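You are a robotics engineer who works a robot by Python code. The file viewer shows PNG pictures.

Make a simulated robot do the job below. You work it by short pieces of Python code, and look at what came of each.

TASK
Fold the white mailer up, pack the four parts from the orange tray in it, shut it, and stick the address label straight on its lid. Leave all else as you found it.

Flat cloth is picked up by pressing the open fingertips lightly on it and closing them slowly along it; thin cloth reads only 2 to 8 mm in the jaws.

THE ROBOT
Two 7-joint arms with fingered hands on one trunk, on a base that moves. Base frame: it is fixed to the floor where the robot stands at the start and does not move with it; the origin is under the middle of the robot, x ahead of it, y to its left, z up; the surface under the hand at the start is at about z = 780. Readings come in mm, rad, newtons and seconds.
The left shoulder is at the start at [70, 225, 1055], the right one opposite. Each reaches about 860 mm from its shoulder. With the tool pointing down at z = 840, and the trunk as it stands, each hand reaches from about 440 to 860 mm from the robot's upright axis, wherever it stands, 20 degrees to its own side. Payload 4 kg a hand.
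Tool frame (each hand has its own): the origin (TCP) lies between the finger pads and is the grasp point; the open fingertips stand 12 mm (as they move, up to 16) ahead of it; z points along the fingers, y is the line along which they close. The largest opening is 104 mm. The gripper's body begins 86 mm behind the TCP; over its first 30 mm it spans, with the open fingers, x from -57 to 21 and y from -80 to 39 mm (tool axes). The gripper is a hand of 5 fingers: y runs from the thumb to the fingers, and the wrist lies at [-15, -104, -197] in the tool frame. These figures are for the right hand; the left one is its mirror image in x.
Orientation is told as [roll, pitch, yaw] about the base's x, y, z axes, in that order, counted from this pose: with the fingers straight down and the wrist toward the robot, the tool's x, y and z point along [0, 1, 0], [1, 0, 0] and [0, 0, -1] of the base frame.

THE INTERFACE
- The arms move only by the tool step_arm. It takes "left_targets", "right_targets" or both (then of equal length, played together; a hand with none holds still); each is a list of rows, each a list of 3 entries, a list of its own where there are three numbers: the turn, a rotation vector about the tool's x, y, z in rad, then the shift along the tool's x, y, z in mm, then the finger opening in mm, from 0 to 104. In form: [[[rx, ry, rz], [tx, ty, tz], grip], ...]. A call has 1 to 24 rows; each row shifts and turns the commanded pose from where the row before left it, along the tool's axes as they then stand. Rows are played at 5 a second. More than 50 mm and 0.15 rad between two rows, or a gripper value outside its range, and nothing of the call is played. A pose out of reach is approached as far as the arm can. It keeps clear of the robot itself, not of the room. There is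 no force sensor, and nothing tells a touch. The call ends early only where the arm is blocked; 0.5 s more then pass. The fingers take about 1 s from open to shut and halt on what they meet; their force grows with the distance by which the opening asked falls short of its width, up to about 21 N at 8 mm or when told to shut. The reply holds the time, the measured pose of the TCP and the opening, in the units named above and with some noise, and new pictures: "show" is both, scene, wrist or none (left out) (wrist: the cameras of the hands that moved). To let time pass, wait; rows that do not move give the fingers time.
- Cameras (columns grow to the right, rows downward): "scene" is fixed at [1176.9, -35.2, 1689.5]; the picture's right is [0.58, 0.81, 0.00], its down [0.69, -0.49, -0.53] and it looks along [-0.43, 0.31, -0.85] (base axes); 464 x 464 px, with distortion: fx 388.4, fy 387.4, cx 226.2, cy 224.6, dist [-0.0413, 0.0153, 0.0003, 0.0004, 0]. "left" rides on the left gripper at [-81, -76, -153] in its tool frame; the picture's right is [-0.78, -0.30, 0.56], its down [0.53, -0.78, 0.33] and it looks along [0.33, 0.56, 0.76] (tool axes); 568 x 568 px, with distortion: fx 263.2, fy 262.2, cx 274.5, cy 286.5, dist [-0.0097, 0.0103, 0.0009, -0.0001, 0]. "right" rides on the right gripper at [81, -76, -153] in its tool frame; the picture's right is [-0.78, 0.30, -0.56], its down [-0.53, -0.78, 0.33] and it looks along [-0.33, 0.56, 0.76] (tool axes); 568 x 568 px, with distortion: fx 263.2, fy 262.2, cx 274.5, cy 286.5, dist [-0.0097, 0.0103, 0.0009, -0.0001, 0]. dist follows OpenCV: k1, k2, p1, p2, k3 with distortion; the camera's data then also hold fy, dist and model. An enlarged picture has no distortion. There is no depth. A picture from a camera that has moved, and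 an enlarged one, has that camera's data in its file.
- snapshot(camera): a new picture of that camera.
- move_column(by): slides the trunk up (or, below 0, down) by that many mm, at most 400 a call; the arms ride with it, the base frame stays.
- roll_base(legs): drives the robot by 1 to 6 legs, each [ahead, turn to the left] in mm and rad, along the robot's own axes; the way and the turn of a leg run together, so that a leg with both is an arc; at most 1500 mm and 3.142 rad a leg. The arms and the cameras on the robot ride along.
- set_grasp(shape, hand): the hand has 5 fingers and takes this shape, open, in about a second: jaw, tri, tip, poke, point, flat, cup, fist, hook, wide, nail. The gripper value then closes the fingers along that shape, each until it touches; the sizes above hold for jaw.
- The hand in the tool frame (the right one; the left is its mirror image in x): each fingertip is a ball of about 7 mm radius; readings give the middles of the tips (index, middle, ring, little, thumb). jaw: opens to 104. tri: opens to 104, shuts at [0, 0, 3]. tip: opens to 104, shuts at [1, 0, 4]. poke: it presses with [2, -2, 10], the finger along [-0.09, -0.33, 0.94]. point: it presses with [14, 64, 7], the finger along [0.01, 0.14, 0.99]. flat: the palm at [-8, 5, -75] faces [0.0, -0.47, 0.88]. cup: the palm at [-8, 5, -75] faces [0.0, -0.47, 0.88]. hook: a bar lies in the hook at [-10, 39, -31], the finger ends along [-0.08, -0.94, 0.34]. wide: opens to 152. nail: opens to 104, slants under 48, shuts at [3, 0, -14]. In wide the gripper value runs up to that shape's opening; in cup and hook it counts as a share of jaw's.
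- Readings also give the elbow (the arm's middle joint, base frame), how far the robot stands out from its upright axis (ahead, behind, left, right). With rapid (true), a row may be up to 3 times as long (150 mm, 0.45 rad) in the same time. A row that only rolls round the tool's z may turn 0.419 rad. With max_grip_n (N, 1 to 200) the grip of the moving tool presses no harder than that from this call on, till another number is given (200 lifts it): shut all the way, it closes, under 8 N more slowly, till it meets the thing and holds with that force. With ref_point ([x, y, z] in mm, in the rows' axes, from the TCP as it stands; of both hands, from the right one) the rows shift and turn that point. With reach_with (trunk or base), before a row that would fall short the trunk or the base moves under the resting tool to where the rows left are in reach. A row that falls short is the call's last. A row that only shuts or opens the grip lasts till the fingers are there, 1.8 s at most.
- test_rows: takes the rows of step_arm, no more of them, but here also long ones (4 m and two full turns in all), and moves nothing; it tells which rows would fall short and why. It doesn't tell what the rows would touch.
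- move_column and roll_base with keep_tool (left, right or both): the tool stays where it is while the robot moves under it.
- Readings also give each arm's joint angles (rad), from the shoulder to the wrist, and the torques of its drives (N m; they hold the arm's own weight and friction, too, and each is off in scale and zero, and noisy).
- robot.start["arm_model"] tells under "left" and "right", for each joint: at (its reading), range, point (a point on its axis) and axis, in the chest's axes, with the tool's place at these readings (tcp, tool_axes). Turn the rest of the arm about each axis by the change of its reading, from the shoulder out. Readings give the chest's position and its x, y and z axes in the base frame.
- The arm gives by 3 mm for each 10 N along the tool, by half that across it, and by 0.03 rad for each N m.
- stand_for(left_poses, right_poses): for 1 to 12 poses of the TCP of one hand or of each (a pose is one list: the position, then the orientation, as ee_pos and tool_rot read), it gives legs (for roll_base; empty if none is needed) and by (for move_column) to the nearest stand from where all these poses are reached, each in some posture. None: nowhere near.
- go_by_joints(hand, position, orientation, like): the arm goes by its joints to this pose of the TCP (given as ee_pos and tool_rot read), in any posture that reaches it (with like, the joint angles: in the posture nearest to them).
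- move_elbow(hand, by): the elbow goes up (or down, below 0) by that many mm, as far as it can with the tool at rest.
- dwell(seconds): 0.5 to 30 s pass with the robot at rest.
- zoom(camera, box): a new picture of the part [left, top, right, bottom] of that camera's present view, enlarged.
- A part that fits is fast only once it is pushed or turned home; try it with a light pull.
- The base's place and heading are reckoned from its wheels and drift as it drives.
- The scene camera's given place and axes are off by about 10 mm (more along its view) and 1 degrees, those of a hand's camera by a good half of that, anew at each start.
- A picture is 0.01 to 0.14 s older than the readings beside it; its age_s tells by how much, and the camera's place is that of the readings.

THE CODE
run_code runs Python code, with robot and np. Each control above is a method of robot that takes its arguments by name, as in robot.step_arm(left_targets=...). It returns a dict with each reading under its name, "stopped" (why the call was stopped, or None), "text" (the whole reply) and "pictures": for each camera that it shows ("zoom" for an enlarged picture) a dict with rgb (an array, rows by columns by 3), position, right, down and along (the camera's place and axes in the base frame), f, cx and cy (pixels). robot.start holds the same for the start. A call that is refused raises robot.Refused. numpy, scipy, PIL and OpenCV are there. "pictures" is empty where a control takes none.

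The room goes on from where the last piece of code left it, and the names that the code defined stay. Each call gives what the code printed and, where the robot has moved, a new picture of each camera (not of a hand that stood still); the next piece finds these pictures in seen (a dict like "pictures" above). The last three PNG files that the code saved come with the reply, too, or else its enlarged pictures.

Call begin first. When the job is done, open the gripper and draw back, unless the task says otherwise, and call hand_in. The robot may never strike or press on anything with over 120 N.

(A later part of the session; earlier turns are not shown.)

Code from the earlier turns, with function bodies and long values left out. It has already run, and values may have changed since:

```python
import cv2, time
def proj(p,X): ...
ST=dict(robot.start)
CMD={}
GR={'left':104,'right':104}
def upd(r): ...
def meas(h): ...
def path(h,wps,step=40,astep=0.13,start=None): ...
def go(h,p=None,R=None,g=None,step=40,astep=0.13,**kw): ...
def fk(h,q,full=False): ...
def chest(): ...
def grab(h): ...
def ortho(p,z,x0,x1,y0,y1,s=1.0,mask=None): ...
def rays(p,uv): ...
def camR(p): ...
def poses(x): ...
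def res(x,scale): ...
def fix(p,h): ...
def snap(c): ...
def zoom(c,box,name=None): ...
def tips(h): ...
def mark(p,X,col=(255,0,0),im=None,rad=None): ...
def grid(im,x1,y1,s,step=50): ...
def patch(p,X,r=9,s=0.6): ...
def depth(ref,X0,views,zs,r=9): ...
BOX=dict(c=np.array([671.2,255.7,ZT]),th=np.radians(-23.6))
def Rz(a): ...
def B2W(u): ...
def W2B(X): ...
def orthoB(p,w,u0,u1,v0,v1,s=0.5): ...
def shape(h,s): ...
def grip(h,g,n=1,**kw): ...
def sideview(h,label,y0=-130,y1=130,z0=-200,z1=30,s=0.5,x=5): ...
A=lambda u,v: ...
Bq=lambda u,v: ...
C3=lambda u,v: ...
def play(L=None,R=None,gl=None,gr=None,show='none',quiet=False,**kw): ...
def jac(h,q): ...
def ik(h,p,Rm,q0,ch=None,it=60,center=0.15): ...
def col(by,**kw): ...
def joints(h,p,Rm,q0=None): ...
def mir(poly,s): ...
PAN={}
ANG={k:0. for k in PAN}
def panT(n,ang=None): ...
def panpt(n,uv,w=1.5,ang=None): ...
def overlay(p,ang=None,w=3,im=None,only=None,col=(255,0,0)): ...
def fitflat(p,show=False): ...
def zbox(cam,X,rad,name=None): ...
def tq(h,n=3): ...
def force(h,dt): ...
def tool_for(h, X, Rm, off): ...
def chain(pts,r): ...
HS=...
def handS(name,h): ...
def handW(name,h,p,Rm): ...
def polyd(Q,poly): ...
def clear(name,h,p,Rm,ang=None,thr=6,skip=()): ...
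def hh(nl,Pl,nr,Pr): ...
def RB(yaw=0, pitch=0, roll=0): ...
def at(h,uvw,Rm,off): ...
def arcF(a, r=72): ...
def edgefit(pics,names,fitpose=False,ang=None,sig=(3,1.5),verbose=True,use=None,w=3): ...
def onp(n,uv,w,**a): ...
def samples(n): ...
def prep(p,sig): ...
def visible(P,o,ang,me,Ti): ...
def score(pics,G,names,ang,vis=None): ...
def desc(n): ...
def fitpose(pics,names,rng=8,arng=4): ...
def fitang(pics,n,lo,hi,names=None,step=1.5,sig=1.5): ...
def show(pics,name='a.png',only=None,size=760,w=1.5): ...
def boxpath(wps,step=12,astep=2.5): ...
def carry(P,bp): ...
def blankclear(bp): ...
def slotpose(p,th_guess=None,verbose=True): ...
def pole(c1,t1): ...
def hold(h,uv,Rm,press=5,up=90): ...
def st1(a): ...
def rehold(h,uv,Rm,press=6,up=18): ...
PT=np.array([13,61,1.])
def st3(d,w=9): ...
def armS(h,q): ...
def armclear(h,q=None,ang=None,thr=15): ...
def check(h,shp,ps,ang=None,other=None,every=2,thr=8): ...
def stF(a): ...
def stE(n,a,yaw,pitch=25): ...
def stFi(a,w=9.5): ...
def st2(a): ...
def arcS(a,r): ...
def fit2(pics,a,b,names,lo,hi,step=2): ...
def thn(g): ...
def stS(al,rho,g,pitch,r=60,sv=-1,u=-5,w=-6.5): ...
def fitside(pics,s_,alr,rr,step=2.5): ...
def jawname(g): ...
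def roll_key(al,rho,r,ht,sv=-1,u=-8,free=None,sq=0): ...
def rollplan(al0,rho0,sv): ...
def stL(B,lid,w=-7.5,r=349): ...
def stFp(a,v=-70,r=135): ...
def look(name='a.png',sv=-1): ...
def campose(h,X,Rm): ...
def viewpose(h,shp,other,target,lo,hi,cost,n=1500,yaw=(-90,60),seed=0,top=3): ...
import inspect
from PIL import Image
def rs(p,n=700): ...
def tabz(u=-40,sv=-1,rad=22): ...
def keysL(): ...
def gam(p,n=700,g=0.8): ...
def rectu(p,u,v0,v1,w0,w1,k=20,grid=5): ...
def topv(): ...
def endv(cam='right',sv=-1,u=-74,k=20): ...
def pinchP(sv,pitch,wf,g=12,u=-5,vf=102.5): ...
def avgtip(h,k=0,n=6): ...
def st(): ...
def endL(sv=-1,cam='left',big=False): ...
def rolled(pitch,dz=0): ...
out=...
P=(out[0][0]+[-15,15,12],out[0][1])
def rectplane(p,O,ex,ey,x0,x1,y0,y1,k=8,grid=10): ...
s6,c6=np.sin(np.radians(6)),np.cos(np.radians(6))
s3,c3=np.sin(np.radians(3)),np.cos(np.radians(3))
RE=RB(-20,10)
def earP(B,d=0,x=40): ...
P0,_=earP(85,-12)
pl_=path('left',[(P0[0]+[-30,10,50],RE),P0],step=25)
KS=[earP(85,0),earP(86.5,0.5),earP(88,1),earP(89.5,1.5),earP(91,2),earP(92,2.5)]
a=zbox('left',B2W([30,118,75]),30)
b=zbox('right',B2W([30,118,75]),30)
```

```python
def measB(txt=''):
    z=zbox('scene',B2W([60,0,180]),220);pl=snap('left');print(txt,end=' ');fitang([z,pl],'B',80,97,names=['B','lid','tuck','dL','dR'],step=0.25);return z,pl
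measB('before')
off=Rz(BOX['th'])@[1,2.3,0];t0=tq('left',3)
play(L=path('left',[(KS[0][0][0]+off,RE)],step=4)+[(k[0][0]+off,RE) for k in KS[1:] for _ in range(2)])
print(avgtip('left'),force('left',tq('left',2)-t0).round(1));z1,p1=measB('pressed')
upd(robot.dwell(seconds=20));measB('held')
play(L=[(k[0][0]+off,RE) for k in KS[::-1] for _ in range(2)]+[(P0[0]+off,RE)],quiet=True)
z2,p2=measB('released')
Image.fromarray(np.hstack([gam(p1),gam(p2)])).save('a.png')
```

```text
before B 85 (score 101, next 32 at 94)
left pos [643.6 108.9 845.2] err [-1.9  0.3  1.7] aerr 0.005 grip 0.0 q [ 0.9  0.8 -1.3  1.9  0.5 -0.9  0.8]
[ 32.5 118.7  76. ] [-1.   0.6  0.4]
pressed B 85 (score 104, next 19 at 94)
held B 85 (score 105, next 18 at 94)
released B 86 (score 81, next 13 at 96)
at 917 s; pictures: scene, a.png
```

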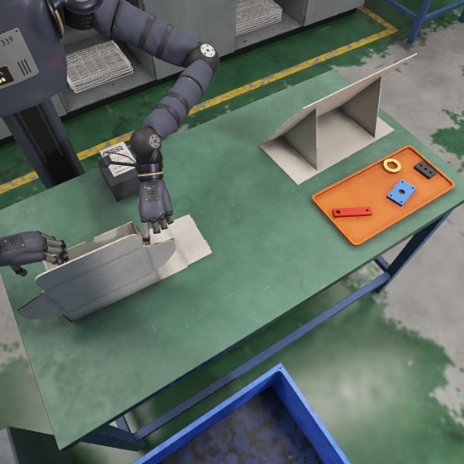

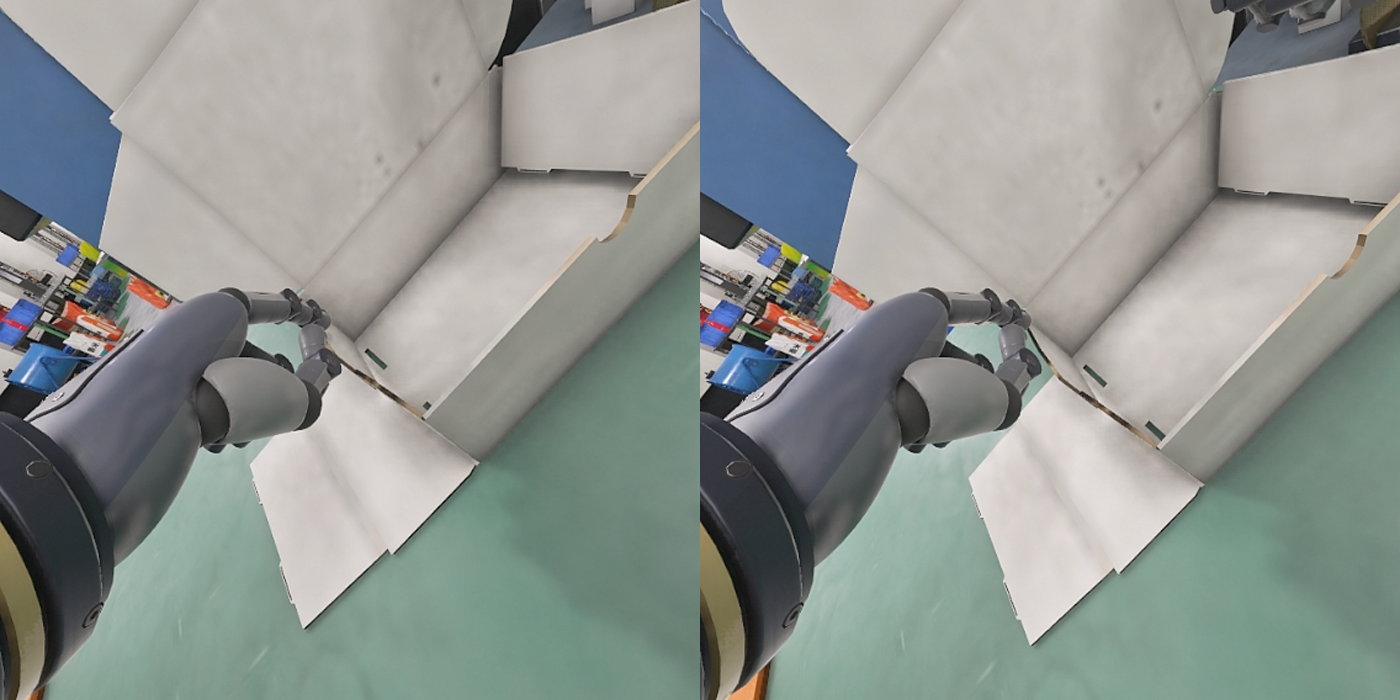

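```python
def eP(u,w,v=119.5): return at('left',[u,v,w],RE,PT)
print([c for c in clear('point','left',*eP(52,80),thr=10)])
ks=[eP(52,88),eP(52,81),eP(51,78),eP(49,76),eP(47,74),eP(45,72),eP(44,70)]
play(L=[k for k in ks for _ in range(2)])
print(avgtip('left'),force('left',tq('left',2)-t0).round(1));z1,p1=measB('pressed')
if ANG['B']>88:
    upd(robot.dwell(seconds=20));measB('held')
play(L=[k for k in ks[::-1] for _ in range(2)],quiet=True)
z2,p2=measB('released')
Image.fromarray(np.hstack([gam(p1),gam(p2)])).save('a.png')
```

```text
[('index', 'eBL', 1)]
left pos [653.4 106.6 842.8] err [-1.5 -0.6  2.4] aerr 0.005 grip 0.0 q [ 0.9  0.8 -1.3  1.9  0.5 -0.9  0.8]
[ 42.5 117.4  73.6] [-0.2 -0.3 -0.2]
pressed B 85 (score 98, next 25 at 95)
released B 86 (score 91, next 20 at 94)
at 924 s; pictures: scene, left, a.png
```

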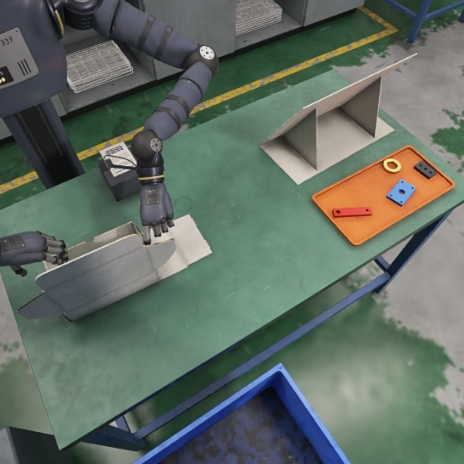

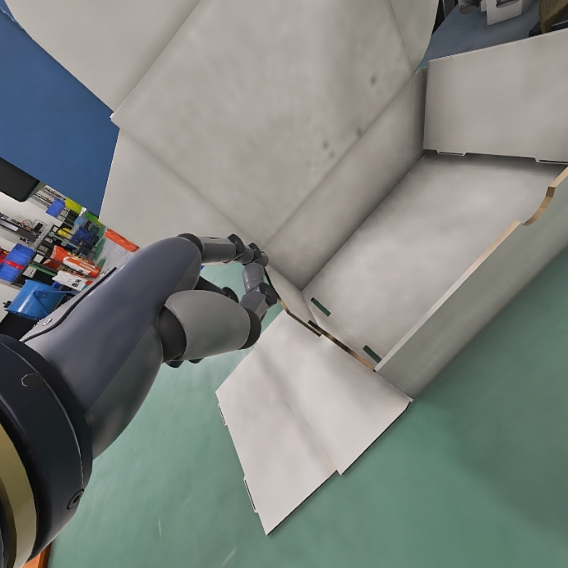

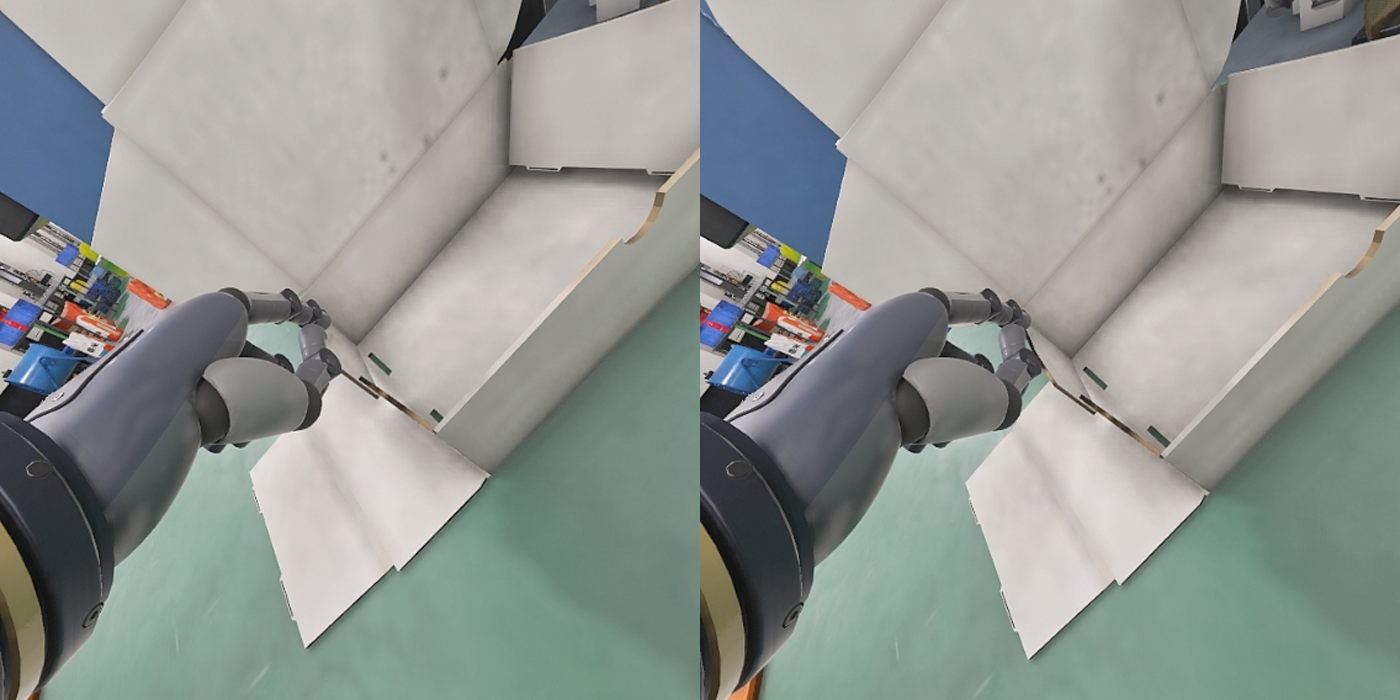

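```python
go('left',CMD['left'][0]+[-40,0,60],quiet=True)
RT=RB(-10,15)
def lidP(B,lid=-1,d=0,v=50,drop=13):
    ang=dict(ANG,B=B,lid=lid);return at('left',panpt('tuck',(364.5-drop,v),-7-d,ang)[0],RT,PT),ang
print(PAN['tuck'][1],np.array(PAN['tuck'][3]).max(0))
P0,a0=lidP(85,-1,10);print(P0[0],clear('point','left',*P0,thr=12))
up=P0[0]+[0,0,40]
pl_=path('left',[([600,70,1050],RT),(up+[-60,0,5],RT),(up,RT),P0],step=30);check('left','point',pl_,other='jaw104',every=1,thr=8)
KB=[roll_key(90,rho,52-6*((rho-80)/100)**2,47-19*(rho-80)/100,-1) for rho in np.arange(145,181,5)]
print([(W2B(k[0][0]).round(),round(k[2])) for k in KB])
pre=(KB[0][0][0]+Rz(BOX['th'])@[0,2,75],KB[0][0][1]);print(CMD['right'][0],pre[0])
```

```text
(298.5, 0) [365. 102.]
[ 719.8   20.3 1038.9] [('index', 'tuck', 6), ('middle', 'tuck', 2), ('ring', 'tuck', 9), ('thumb', 'tuck', 6)]
  12 [ 719.8   20.3 1038.9] [('index', 'tuck', 6), ('middle', 'tuck', 2), ('thumb', 'tuck', 6)]
checked 13 q end [ 1.3  0.5 -1.3  1.8  0.7 -1.3  1. ]
[(array([  -8., -102.,   41.]), 38), (array([  -8., -104.,   39.]), 35), (array([  -8., -105.,   38.]), 31), (array([  -8., -107.,   36.]), 27), (array([  -8., -109.,   35.]), 24), (array([  -8., -111.,   33.]), 20), (array([  -8., -113.,   32.]), 16), (array([  -8., -115.,   31.]), 12)]
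[ 609.5 -153.2  918.5] [ 627.4 -143.9  896.4]
at 925 s; pictures: scene, left
```

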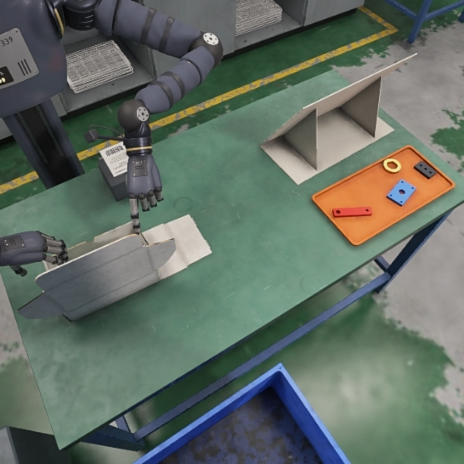

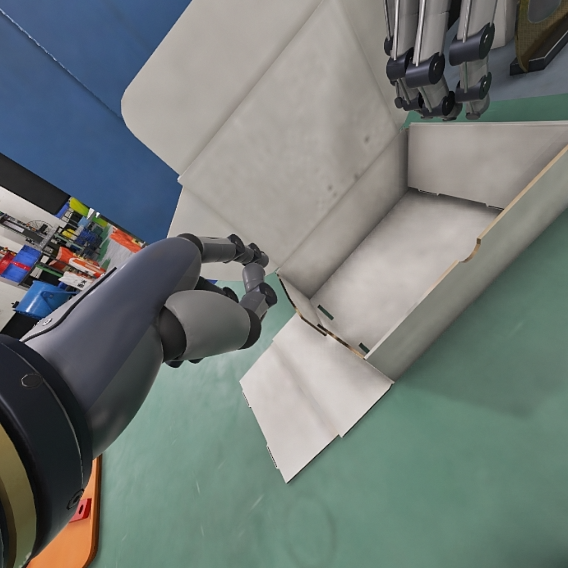

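```python
RT=RB(-10,2)
P0,a0=lidP(85,-1,9);print(clear('point','left',*P0,thr=12));up=P0[0]+[0,0,35]
pl_=path('left',[([590,70,1060],RT),(up+[-60,0,5],RT),(up,RT),P0],step=30);check('left','point',pl_,other='jaw104',every=3,thr=8)
grip('right',64,quiet=True)
go('right',*pre,quiet=True);go('right',KB[0][0][0]+Rz(BOX['th'])@[0,1,0],KB[0][0][1],step=15,quiet=True)
ks=[k for k in KB[:5] for _ in range(2)]
play(R=[KB[0][0]]+[k[0] for k in ks],gr=[50]+[k[2] for k in ks],quiet=True)
play(L=pl_)
ks=[lidP(B,l) for B,l in ((85,-1),(86,-1),(87,-0.5),(88,0),(89,0.5),(90,1),(91,1.5),(91.5,2.5))]
play(L=[k[0] for k in ks for _ in range(2)])
z=zbox('scene',B2W([60,0,120]),220);pr=snap('right');pl=snap('left')
fitang([z,pr,pl],'B',82,95,names=['B','eBL'],step=0.25);fitang([z,pr,pl],'lid',-6,12,names=['lid','tuck','dL','dR'],step=0.5)
show([z,pl])
```

```text
[('index', 'tuck', 11), ('middle', 'tuck', 5), ('thumb', 'tuck', 7)]
  12 [ 717.1   20.9 1052.7] [('middle', 'tuck', 5), ('thumb', 'tuck', 7)]
checked 13 q end [ 1.4  0.4 -1.2  1.6  0.9 -1.4  0.9]
left pos [ 713.5   19.7 1055.1] err [-3.6 -1.2  2.4] aerr 0.003 grip 0.0 q [ 1.4  0.4 -1.2  1.6  0.9 -1.4  0.8]
left pos [ 663.1   25.6 1058.6] err [-1.9 -1.1  2.7] aerr 0.003 grip 96.4 q [ 1.4  0.4 -1.2  1.8  0.9 -1.5  0.9]
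B 94 (score 24, next 15 at 86)
lid -1 (score 100, next 42 at 10)
at 938 s; pictures: scene, right, left, a.png
```

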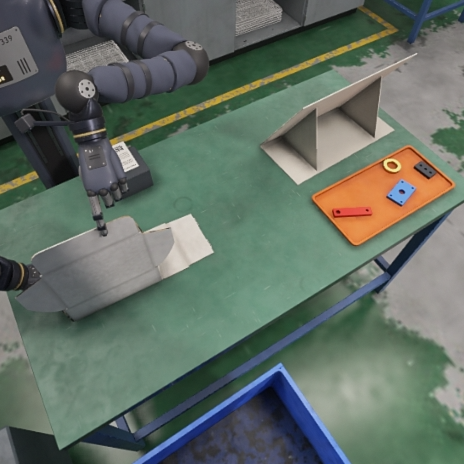

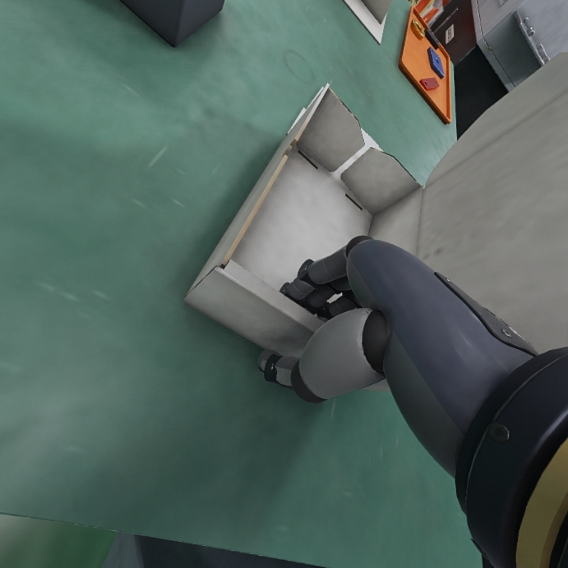

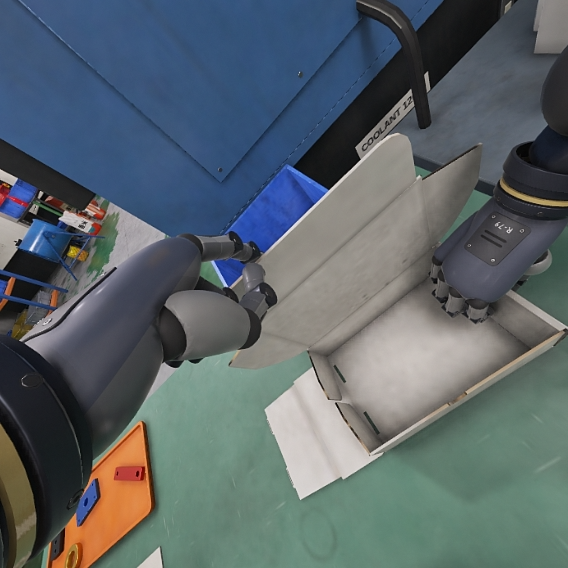

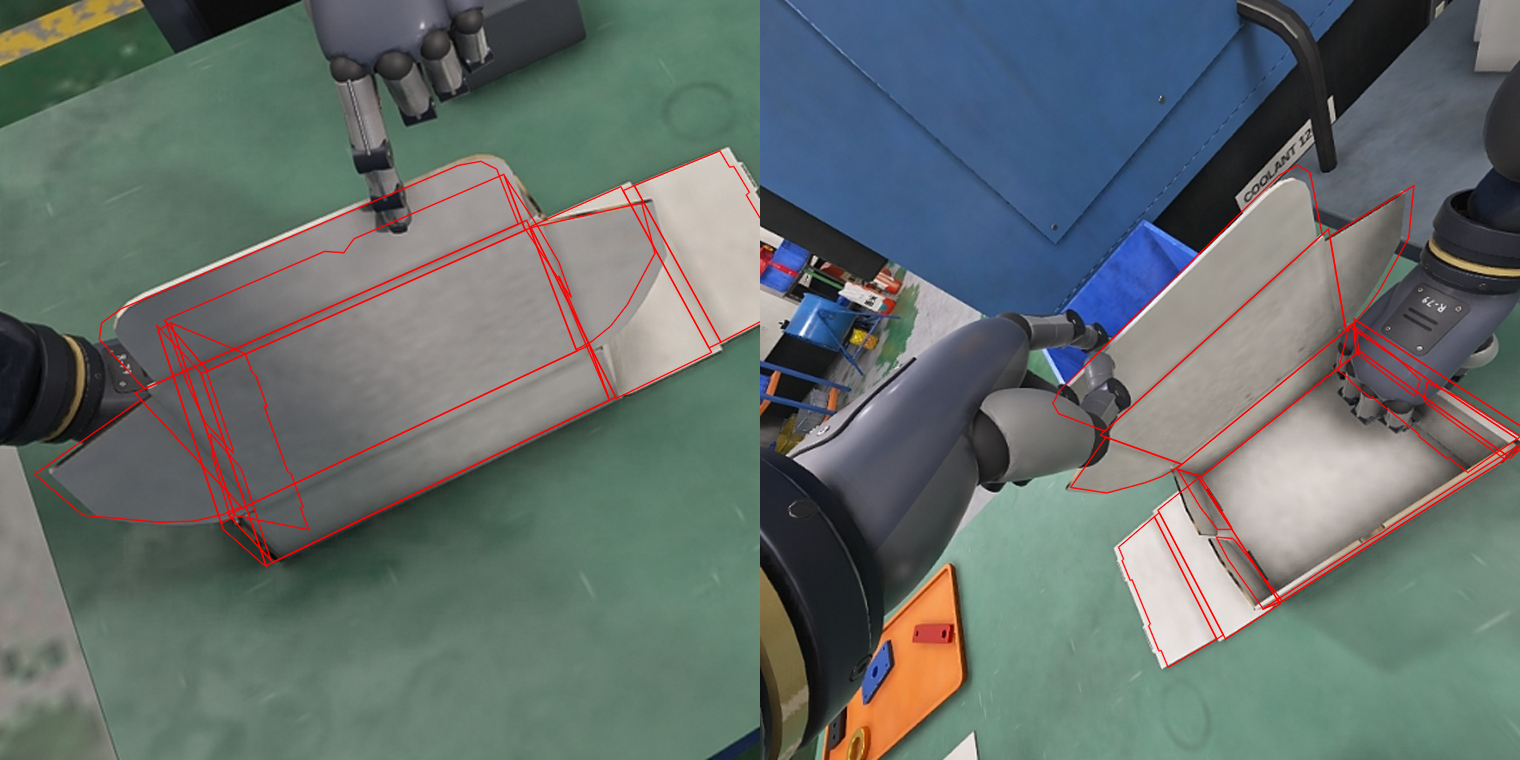

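```python
ANG.update(B=91.5,lid=2);cOld=BOX['c'].copy()
BOX['c']=BOX['c']+[0,4,0];fitpose([z,pl,pr],['base','oL','iL','F'],rng=4,arng=2)
def tabL(n=480): return gam(zbox('left',B2W([-42,-110,4]),30),n)
ims=[tabL()]
for k in KB[5:]:
    play(R=[k[0]]*2,gr=k[2],quiet=True);ims.append(tabL());print(round(k[2]),st())
ims.append(topv());grip('right',8,2,quiet=True);ims.append(tabL());print(st())
Image.fromarray(np.vstack([np.hstack(ims[:3]),np.hstack(ims[3:])])).save('a.png')
```

```text
pose [645.1 -41.2 780. ] -7.07 score 236
20 g 18.3 fingers v -98.7 thumb v -133.4 | left [ 70.   44.5 281.1]
16 g 14.4 fingers v -101.5 thumb v -133.3 | left [ 70.   44.4 280.9]
12 g 12.9 fingers v -107.8 thumb v -128.4 | left [ 70.   44.3 281. ]
g 10.7 fingers v -107.6 thumb v -127.9 | left [ 70.   44.3 281. ]
at 942 s; pictures: scene, right, left, a.png
```

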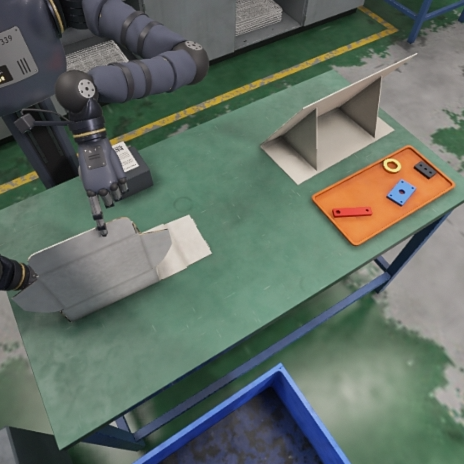

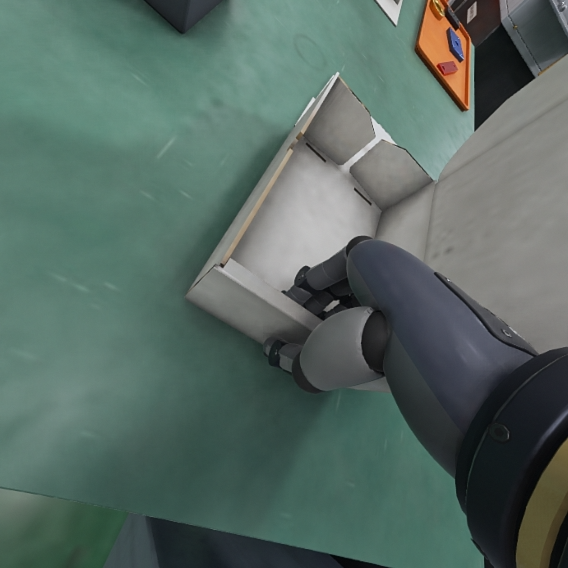

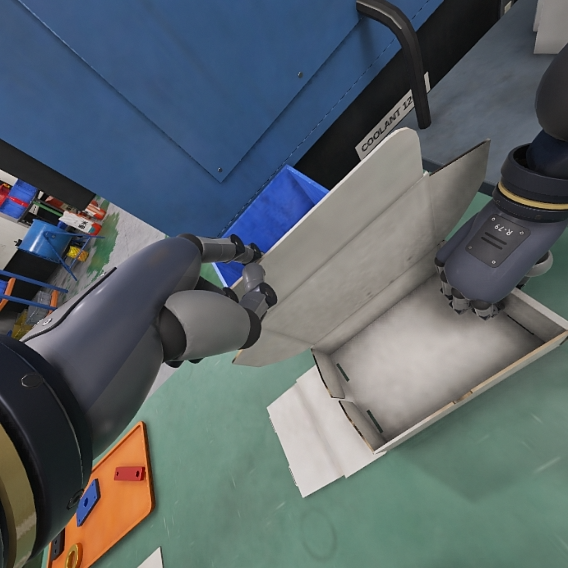

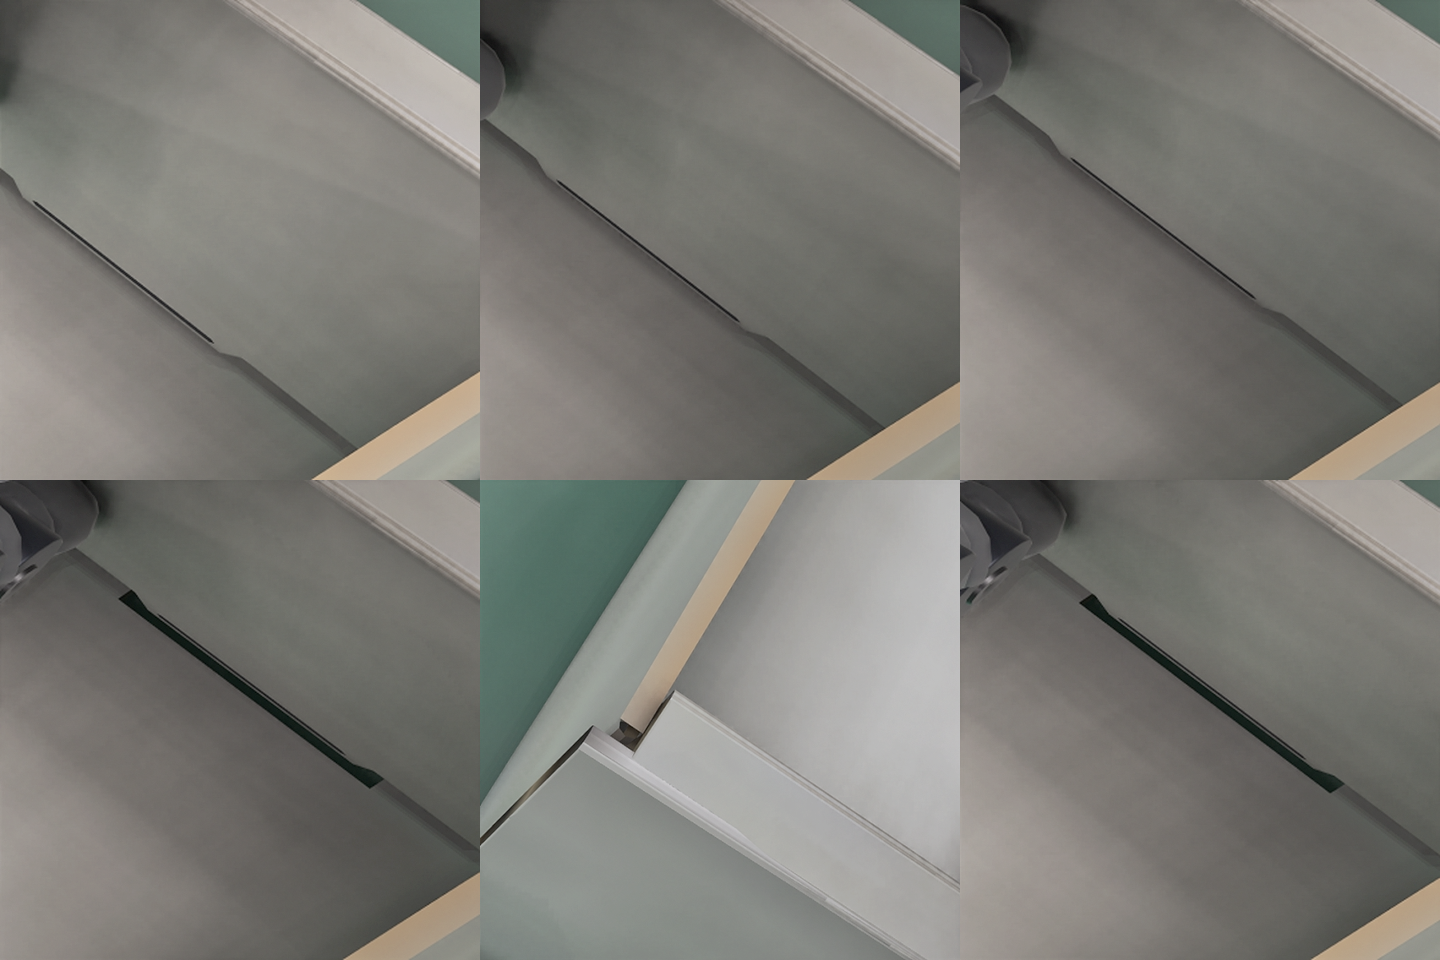

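```python
ims=[]
for g in (12,16,21,28):
    grip('right',g,3,quiet=True);ims.append(tabL());print(g,st())
Image.fromarray(np.vstack([np.hstack(ims[:2]),np.hstack(ims[2:])])).save('a.png')
```

```text
12 g 11.5 fingers v -106.4 thumb v -130.0 | left [ 69.9  44.4 281. ]
16 g 15.9 fingers v -103.6 thumb v -129.9 | left [ 70.   44.5 281. ]
21 g 21.6 fingers v -100.9 thumb v -137.6 | left [ 70.   44.4 281. ]
28 g 27.8 fingers v -96.9 thumb v -139.3 | left [ 70.   44.4 281. ]
at 946 s; pictures: scene, right, a.png
```

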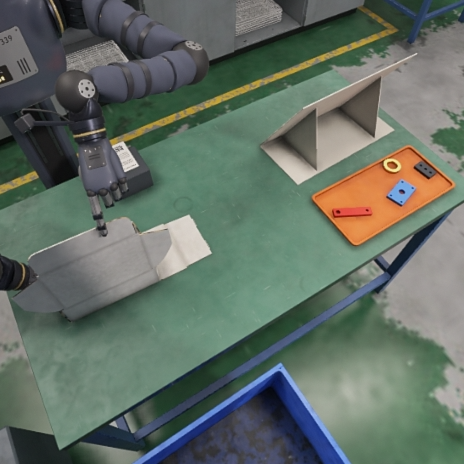

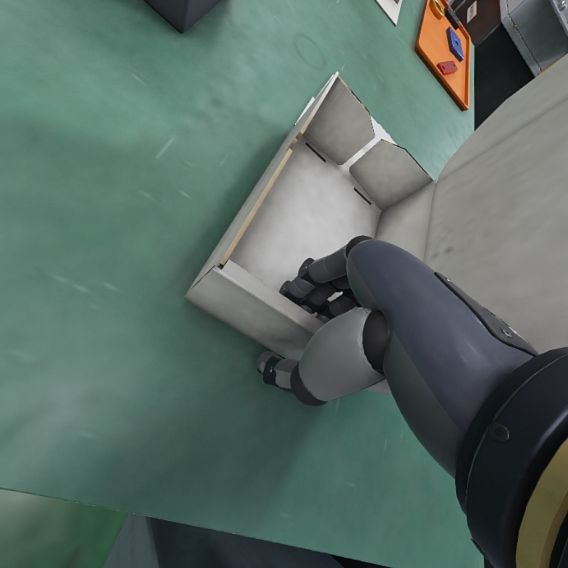

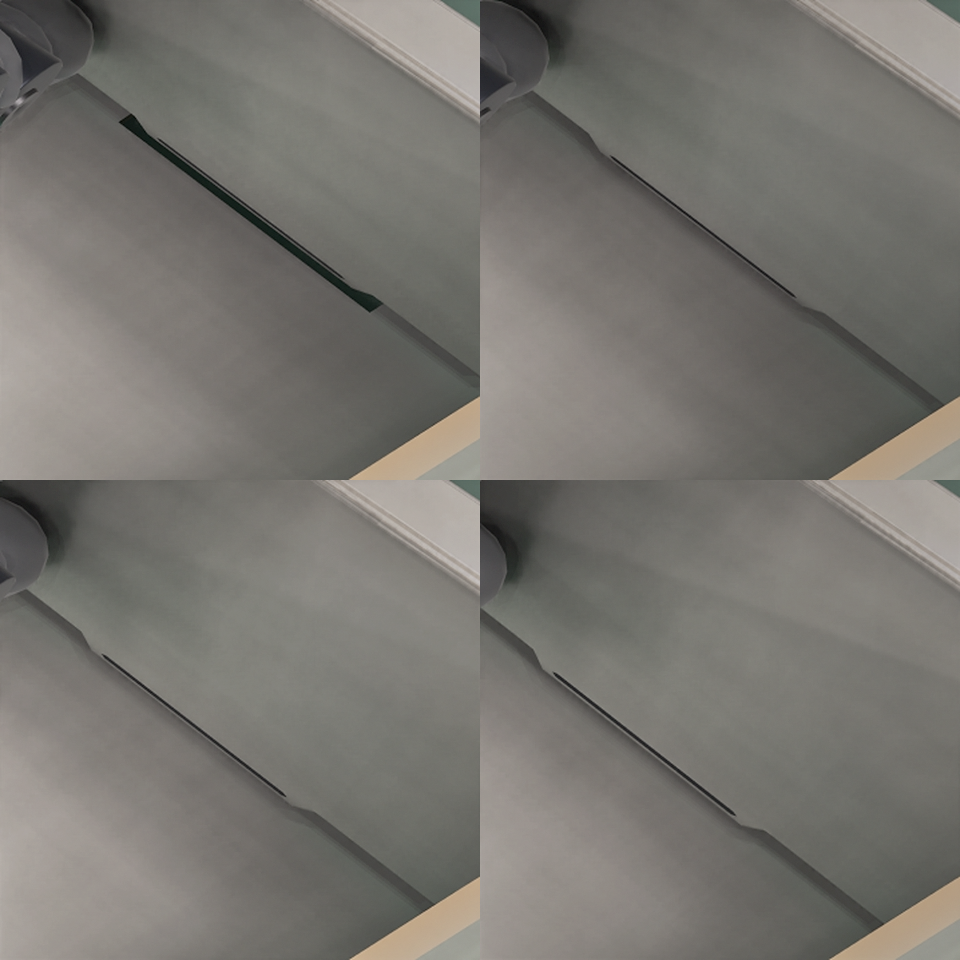

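```python
upd(robot.dwell(seconds=15))
play(R=[CMD['right']]*4,gr=[22,16,11,11],quiet=True)
ks=[lidP(B,l) for B,l in ((91,1.5),(90,1),(89,0.5),(88,0),(87,-0.5),(86,-1),(85,-1))]
play(L=[k[0] for k in ks for _ in range(2)]+[P0],quiet=True)
go('left',up+[-5,0,5],quiet=True);go('left',[600,60,1080],quiet=True)
z=zbox('scene',B2W([60,0,120]),220);pr=snap('right');pl=snap('left')
fitpose([z,pl,pr],['base','oL','iL','F'],rng=3,arng=1.5)
ANG['lid']=0;fitang([z,pr,pl],'B',82,95,names=['B','lid','tuck','dL','dR'],step=0.25)
shape('left','fist');print(ST['left_fingertips'],GR,ST['left_grip_width'])
Rm=RB(-90,0)
go('left',[560,110,950],Rm)
X=CMD['left'][0]+[0,0,40]
a=zbox('scene',X,70);b=zbox('right',X,70)
Image.fromarray(np.hstack([gam(a),gam(b)])).save('a.png')
print((np.array(tips('left'))-meas('left')[0])@meas('left')[1])
```

```text
pose [642.5 -46.3 780. ] -7.32 score 222
B 91 (score 122, next 30 at 83)
[[-5.5, -4.7, -57.2], [9.3, -7.2, -55.2], [24.6, -11.7, -56.9], [37.2, -9.5, -61.6], [-21.4, 21.4, -19.7]] {'left': 104, 'right': 11} 0.0
left pos [558.6 110.4 951.5] err [-1.4  0.4  1.5] aerr 0.009 grip 0.0 q [ 1.1  0.8 -1.1  1.8  1.7 -1.3 -0.8]
[[ -4.7  -5.2 -58.8]
 [  9.8  -6.8 -58.1]
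 [ 25.1 -10.4 -62.2]
 [ 37.2  -9.3 -66.9]
 [-18.9  18.2 -20.1]]
at 973 s; pictures: scene, right, left, a.png
```

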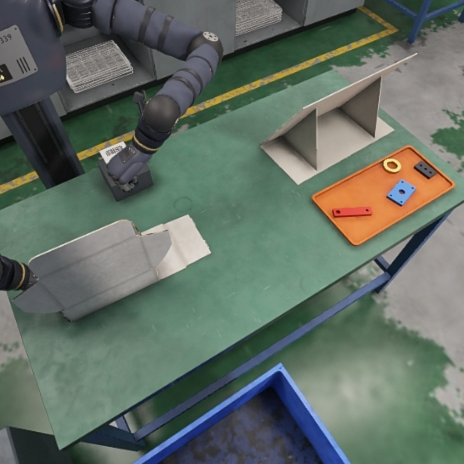

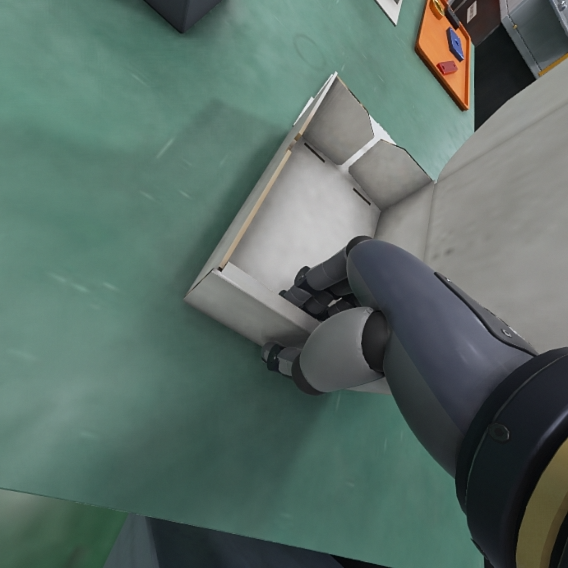

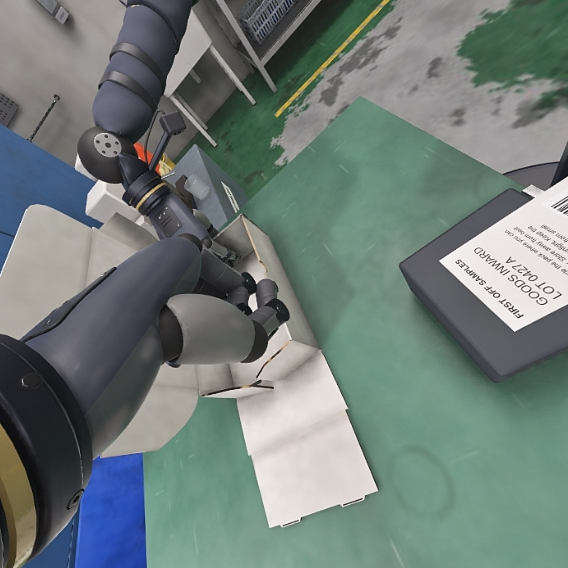

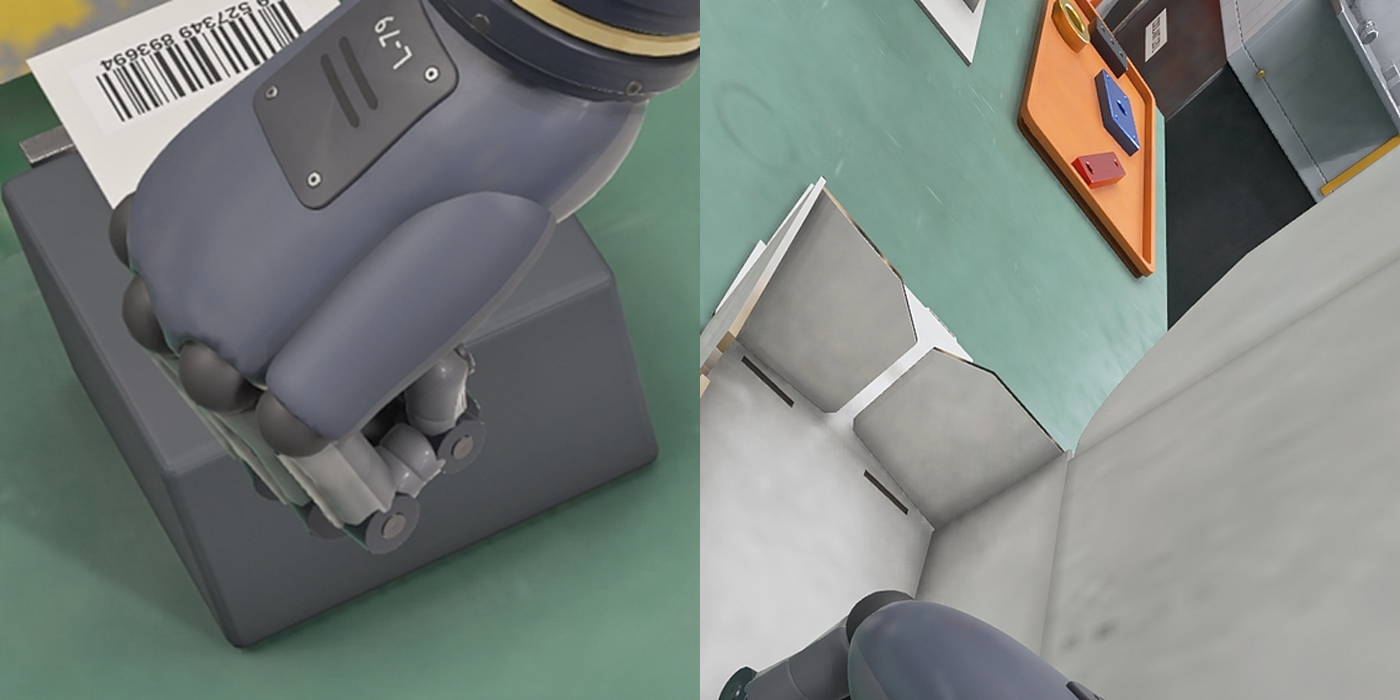

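```python
def rayof(p,u,v):
    d=np.array([(u-p['cx'])/p['f'],(v-p['cy'])/p.get('fy',p['f']),1.]);return p['position'],d[0]*np.array(p['right'])+d[1]*np.array(p['down'])+np.array(p['along'])
pm,Rm_=meas('left');k=a['rgb'].shape[0]/700
for nm,(u,v),x in (('littlePIP',(392,524),47),('littleDIP',(462,447),45),('littleMCP',(293,423),42),('ringPIP',(325,520),35),('ringMCP',(213,378),26),('midMCP',(150,315),9)):
    o,d=rayof(a,u*k,v*k);o=(o-pm)@Rm_;d=d@Rm_;print(nm,(o+d*(x-o[0])/d[0]).round(1))
for k_,v in handS('poke','left').items():
    if k_ in('index','middle','ring','little','thumb'): print(k_,v[[0,len(v)//3,2*len(v)//3,-1]].round(0).tolist())
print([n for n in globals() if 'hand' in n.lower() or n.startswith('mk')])
```

```text
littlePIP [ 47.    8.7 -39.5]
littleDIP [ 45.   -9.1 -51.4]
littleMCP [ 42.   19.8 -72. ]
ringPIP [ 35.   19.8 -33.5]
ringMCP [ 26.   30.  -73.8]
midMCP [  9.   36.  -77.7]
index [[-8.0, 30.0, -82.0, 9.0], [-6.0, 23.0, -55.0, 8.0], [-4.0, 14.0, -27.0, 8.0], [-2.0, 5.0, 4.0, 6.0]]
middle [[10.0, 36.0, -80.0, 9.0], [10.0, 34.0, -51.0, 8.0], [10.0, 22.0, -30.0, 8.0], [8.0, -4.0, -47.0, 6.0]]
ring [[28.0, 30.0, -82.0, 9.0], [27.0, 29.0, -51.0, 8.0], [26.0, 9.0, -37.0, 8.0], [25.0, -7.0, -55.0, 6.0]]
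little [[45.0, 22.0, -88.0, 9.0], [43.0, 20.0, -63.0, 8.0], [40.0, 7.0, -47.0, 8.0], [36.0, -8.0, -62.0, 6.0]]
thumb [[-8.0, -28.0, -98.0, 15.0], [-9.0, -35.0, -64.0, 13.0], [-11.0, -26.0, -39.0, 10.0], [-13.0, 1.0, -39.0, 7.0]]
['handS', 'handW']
at 973 s; pictures: none, as the robot has not moved
```

```python
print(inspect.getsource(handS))
def chain(pts,rs,n=5):
    o=[]
    for i in range(len(pts)-1):
        for t in np.linspace(0,1,n,endpoint=False): o.append(np.r_[np.array(pts[i])*(1-t)+np.array(pts[i+1])*t,rs[i]*(1-t)+rs[i+1]*t])
    o.append(np.r_[pts[-1],rs[-1]]);return np.array(o,float)
H=dict(HS['poke'])
H['index']=chain([(8,30,-80),(7,22,-33),(6,0,-41),(5,-5,-58)],[9,8,7.5,7])
H['middle']=chain([(-10,36,-78),(-10,25,-29),(-10,0,-39),(-10,-7,-57)],[9,8,7.5,7])
H['ring']=chain([(-28,30,-76),(-27,20,-33),(-26,-4,-43),(-25,-11,-60)],[9,8,7.5,7])
H['little']=chain([(-44,21,-74),(-41,9,-39),(-39,-9,-50),(-37,-9,-66)],[9,8,7.5,7])
H['thumb']=chain([(8,-28,-98),(14,-32,-58),(18,-10,-30),(20,20,-20)],[15,13,9,7])
HS['fist']=H;ANG.update(oR=90,sR=70,iR=110)
for ur in (-8,8):
  PR=(CMD['right'][0]+Rz(BOX['th'])@[ur+8,0,0],CMD['right'][1]);print('right at',ur,[c for c in clear('jaw0','right',*PR,thr=8) if c[1] in('B','lid','dR')])
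  for nm,off,ul in (('ring',(-26.5,8,-38),-62),('middle',(-10,12.5,-34),-66)):
    for yaw in (-90,-75):
      for roll in (-15,0,15):
        Rm=RB(yaw,25,roll);P=at('left',[ul,-112,85],Rm,off);q,e,mg,el=ik('left',*P,ST['left_joint angles'],it=25)
        print(' ',nm,yaw,roll,round(mg,2),hh('fist',P,'jaw0',PR),[c for c in clear('fist','left',*P,thr=3) if c[1] in('F','sR')],armclear('left',q))
```

```text
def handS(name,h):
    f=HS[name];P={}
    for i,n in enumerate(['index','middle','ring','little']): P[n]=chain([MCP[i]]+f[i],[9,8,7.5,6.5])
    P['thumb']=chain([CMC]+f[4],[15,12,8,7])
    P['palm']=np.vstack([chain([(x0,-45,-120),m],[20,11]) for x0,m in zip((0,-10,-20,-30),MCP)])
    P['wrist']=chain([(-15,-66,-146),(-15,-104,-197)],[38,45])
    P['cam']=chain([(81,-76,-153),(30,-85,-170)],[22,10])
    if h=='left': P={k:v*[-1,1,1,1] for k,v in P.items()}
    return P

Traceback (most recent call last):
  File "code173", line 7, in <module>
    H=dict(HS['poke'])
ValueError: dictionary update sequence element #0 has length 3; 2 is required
at 973 s; pictures: none, as the robot has not moved
```

```python
def chain(pts,rs):
    o=[]
    for i in range(len(pts)-1):
        a_,b_=np.array(pts[i],float),np.array(pts[i+1],float);n=max(2,int(np.linalg.norm(b_-a_)/max(3,0.5*min(rs[i],rs[i+1]))))
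        for t in np.linspace(0,1,n,endpoint=False): o.append(np.r_[a_*(1-t)+b_*t,rs[i]*(1-t)+rs[i+1]*t])
    o.append(np.r_[pts[-1],rs[-1]]);return np.array(o,float)
HS['fist']=[[(7,22,-33),(6,0,-41),(5,-5,-58)],[(-10,25,-29),(-10,0,-39),(-10,-7,-57)],[(-27,20,-33),(-26,-4,-43),(-25,-11,-60)],[(-41,9,-39),(-39,-9,-50),(-37,-9,-66)],[(14,-32,-58),(18,-10,-30),(20,20,-20)]]
ANG.update(oR=90,sR=70,iR=110)
for ur in (-8,8):
  PR=(CMD['right'][0]+Rz(BOX['th'])@[ur+8,0,0],CMD['right'][1]);print('right at',ur,W2B(PR[0]),[c for c in clear('jaw0','right',*PR,thr=8) if c[1] in('B','lid','dR')])
  for nm,off,ul in (('ring',(-26.5,8,-38),-62),('middle',(-10,12.5,-34),-66)):
    for yaw in (-90,-75):
      for roll in (-15,0,15):
        Rm=RB(yaw,25,roll);P=at('left',[ul,-112,85],Rm,off);q,e,mg,el=ik('left',*P,ST['left_joint angles'],it=25)
        print(' ',nm,yaw,roll,round(mg,2),hh('fist',P,'jaw0',PR),[c for c in clear('fist','left',*P,thr=3) if c[1] in('F','sR')],armclear('left',q))
```

```text
right at -8 [  -2.2 -113.4   31.4] []
  ring -90 -15 0.55 (-2, 'palm', 'palm') [('ring', 'sR', 0), ('little', 'sR', -2)] []
  ring -90 0 0.6 (11, 'palm', 'palm') [('middle', 'F', -1), ('middle', 'sR', 0), ('ring', 'sR', 0), ('little', 'sR', 1)] []
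  ring -90 15 0.64 (24, 'little', 'palm') [('middle', 'F', -5), ('middle', 'sR', -4), ('ring', 'sR', 0)] []
  ring -75 -15 0.63 (2, 'palm', 'palm') [('ring', 'sR', 0), ('little', 'sR', -2)] []
  ring -75 0 0.66 (14, 'palm', 'palm') [('middle', 'F', -1), ('middle', 'sR', 0), ('ring', 'sR', 0), ('little', 'sR', 2)] []
  ring -75 15 0.67 (26, 'little', 'palm') [('middle', 'F', -5), ('middle', 'sR', -3), ('ring', 'sR', 0)] []
  middle -90 -15 0.54 (-14, 'palm', 'palm') [('middle', 'sR', 0), ('ring', 'sR', -2), ('little', 'sR', -3)] []
  middle -90 0 0.59 (1, 'palm', 'palm') [('middle', 'sR', 0), ('ring', 'sR', 2)] []
  middle -90 15 0.64 (12, 'little', 'palm') [('index', 'F', 0), ('index', 'sR', 3), ('middle', 'sR', 0), ('thumb', 'F', 1)] []
  middle -75 -15 0.63 (-7, 'palm', 'palm') [('middle', 'sR', 0), ('ring', 'sR', -2)] []
  middle -75 0 0.67 (6, 'little', 'palm') [('middle', 'sR', 0), ('ring', 'sR', 2)] []
  middle -75 15 0.69 (14, 'little', 'palm') [('index', 'F', 1), ('index', 'sR', 3), ('middle', 'sR', 0)] []
right at 8 [  13.8 -113.4   31.4] [('little', 'B', 8), ('little', 'lid', 5), ('palm', 'lid', 3), ('palm', 'dR', 5), ('wrist', 'dR', 2)]
  ring -90 -15 0.55 (14, 'palm', 'palm') [('ring', 'sR', 0), ('little', 'sR', -2)] []
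  ring -90 0 0.6 (27, 'palm', 'palm') [('middle', 'F', -1), ('middle', 'sR', 0), ('ring', 'sR', 0), ('little', 'sR', 1)] []
  ring -90 15 0.64 (40, 'little', 'thumb') [('middle', 'F', -5), ('middle', 'sR', -4), ('ring', 'sR', 0)] []
  ring -75 -15 0.63 (18, 'palm', 'palm') [('ring', 'sR', 0), ('little', 'sR', -2)] []
  ring -75 0 0.66 (30, 'palm', 'palm') [('middle', 'F', -1), ('middle', 'sR', 0), ('ring', 'sR', 0), ('little', 'sR', 2)] []
  ring -75 15 0.67 (41, 'little', 'thumb') [('middle', 'F', -5), ('middle', 'sR', -3), ('ring', 'sR', 0)] []
  middle -90 -15 0.54 (2, 'palm', 'palm') [('middle', 'sR', 0), ('ring', 'sR', -2), ('little', 'sR', -3)] []
  middle -90 0 0.59 (16, 'palm', 'palm') [('middle', 'sR', 0), ('ring', 'sR', 2)] []
  middle -90 15 0.64 (27, 'little', 'palm') [('index', 'F', 0), ('index', 'sR', 3), ('middle', 'sR', 0), ('thumb', 'F', 1)] []
  middle -75 -15 0.63 (8, 'palm', 'palm') [('middle', 'sR', 0), ('ring', 'sR', -2)] []
  middle -75 0 0.67 (22, 'palm', 'palm') [('middle', 'sR', 0), ('ring', 'sR', 2)] []
  middle -75 15 0.69 (30, 'little', 'palm') [('index', 'F', 1), ('index', 'sR', 3), ('middle', 'sR', 0)] []
at 973 s; pictures: none, as the robot has not moved
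```

```python
RF=RB(-80,25,-3);OF=(-26.5,8,-38)
def fP(w,u=-60,v=-112): return at('left',[u,v,w],RF,OF)
P=fP(92);print(hh('fist',fP(82),'jaw0',CMD['right']))
pl_=path('left',[(P[0]+[-25,70,45],RF),(P[0]+[-12,0,25],RF),P],step=25);check('left','fist',pl_,other='jaw0',every=1,thr=8)
play(L=pl_);t0=tq('left',3)
def topv(n=480,rad=22): return gam(zbox('right',B2W([-66,-114,76]),rad),n)
Image.fromarray(np.hstack([topv(700,45),topv(700)])).save('a.png')
```

```text
(8, 'palm', 'palm')
  11 [ 528.7 -159.8  860.6] [(22, 'palm', 'cam')]
  12 [ 534.7 -159.8  848.1] [(18, 'little', 'palm')]
  13 [ 540.7 -159.8  835.6] [('middle', 'F', 7), ('middle', 'sR', 6), ('middle', 'iR', 6), ('ring', 'sR', 7), ('ring', 'iR', 7), ('little', 'sR', 8), ('little', 'iR', 8), (10, 'palm', 'palm')]
checked 14 q end [ 0.7  0.2 -1.2  1.5  1.4 -0.7 -0.7]
left pos [ 539.4 -159.9  838.9] err [-1.3 -0.1  3.3] aerr 0.006 grip 0.0 q [ 0.8  0.2 -1.2  1.5  1.4 -0.7 -0.7]
at 977 s; pictures: scene, left, a.png
```

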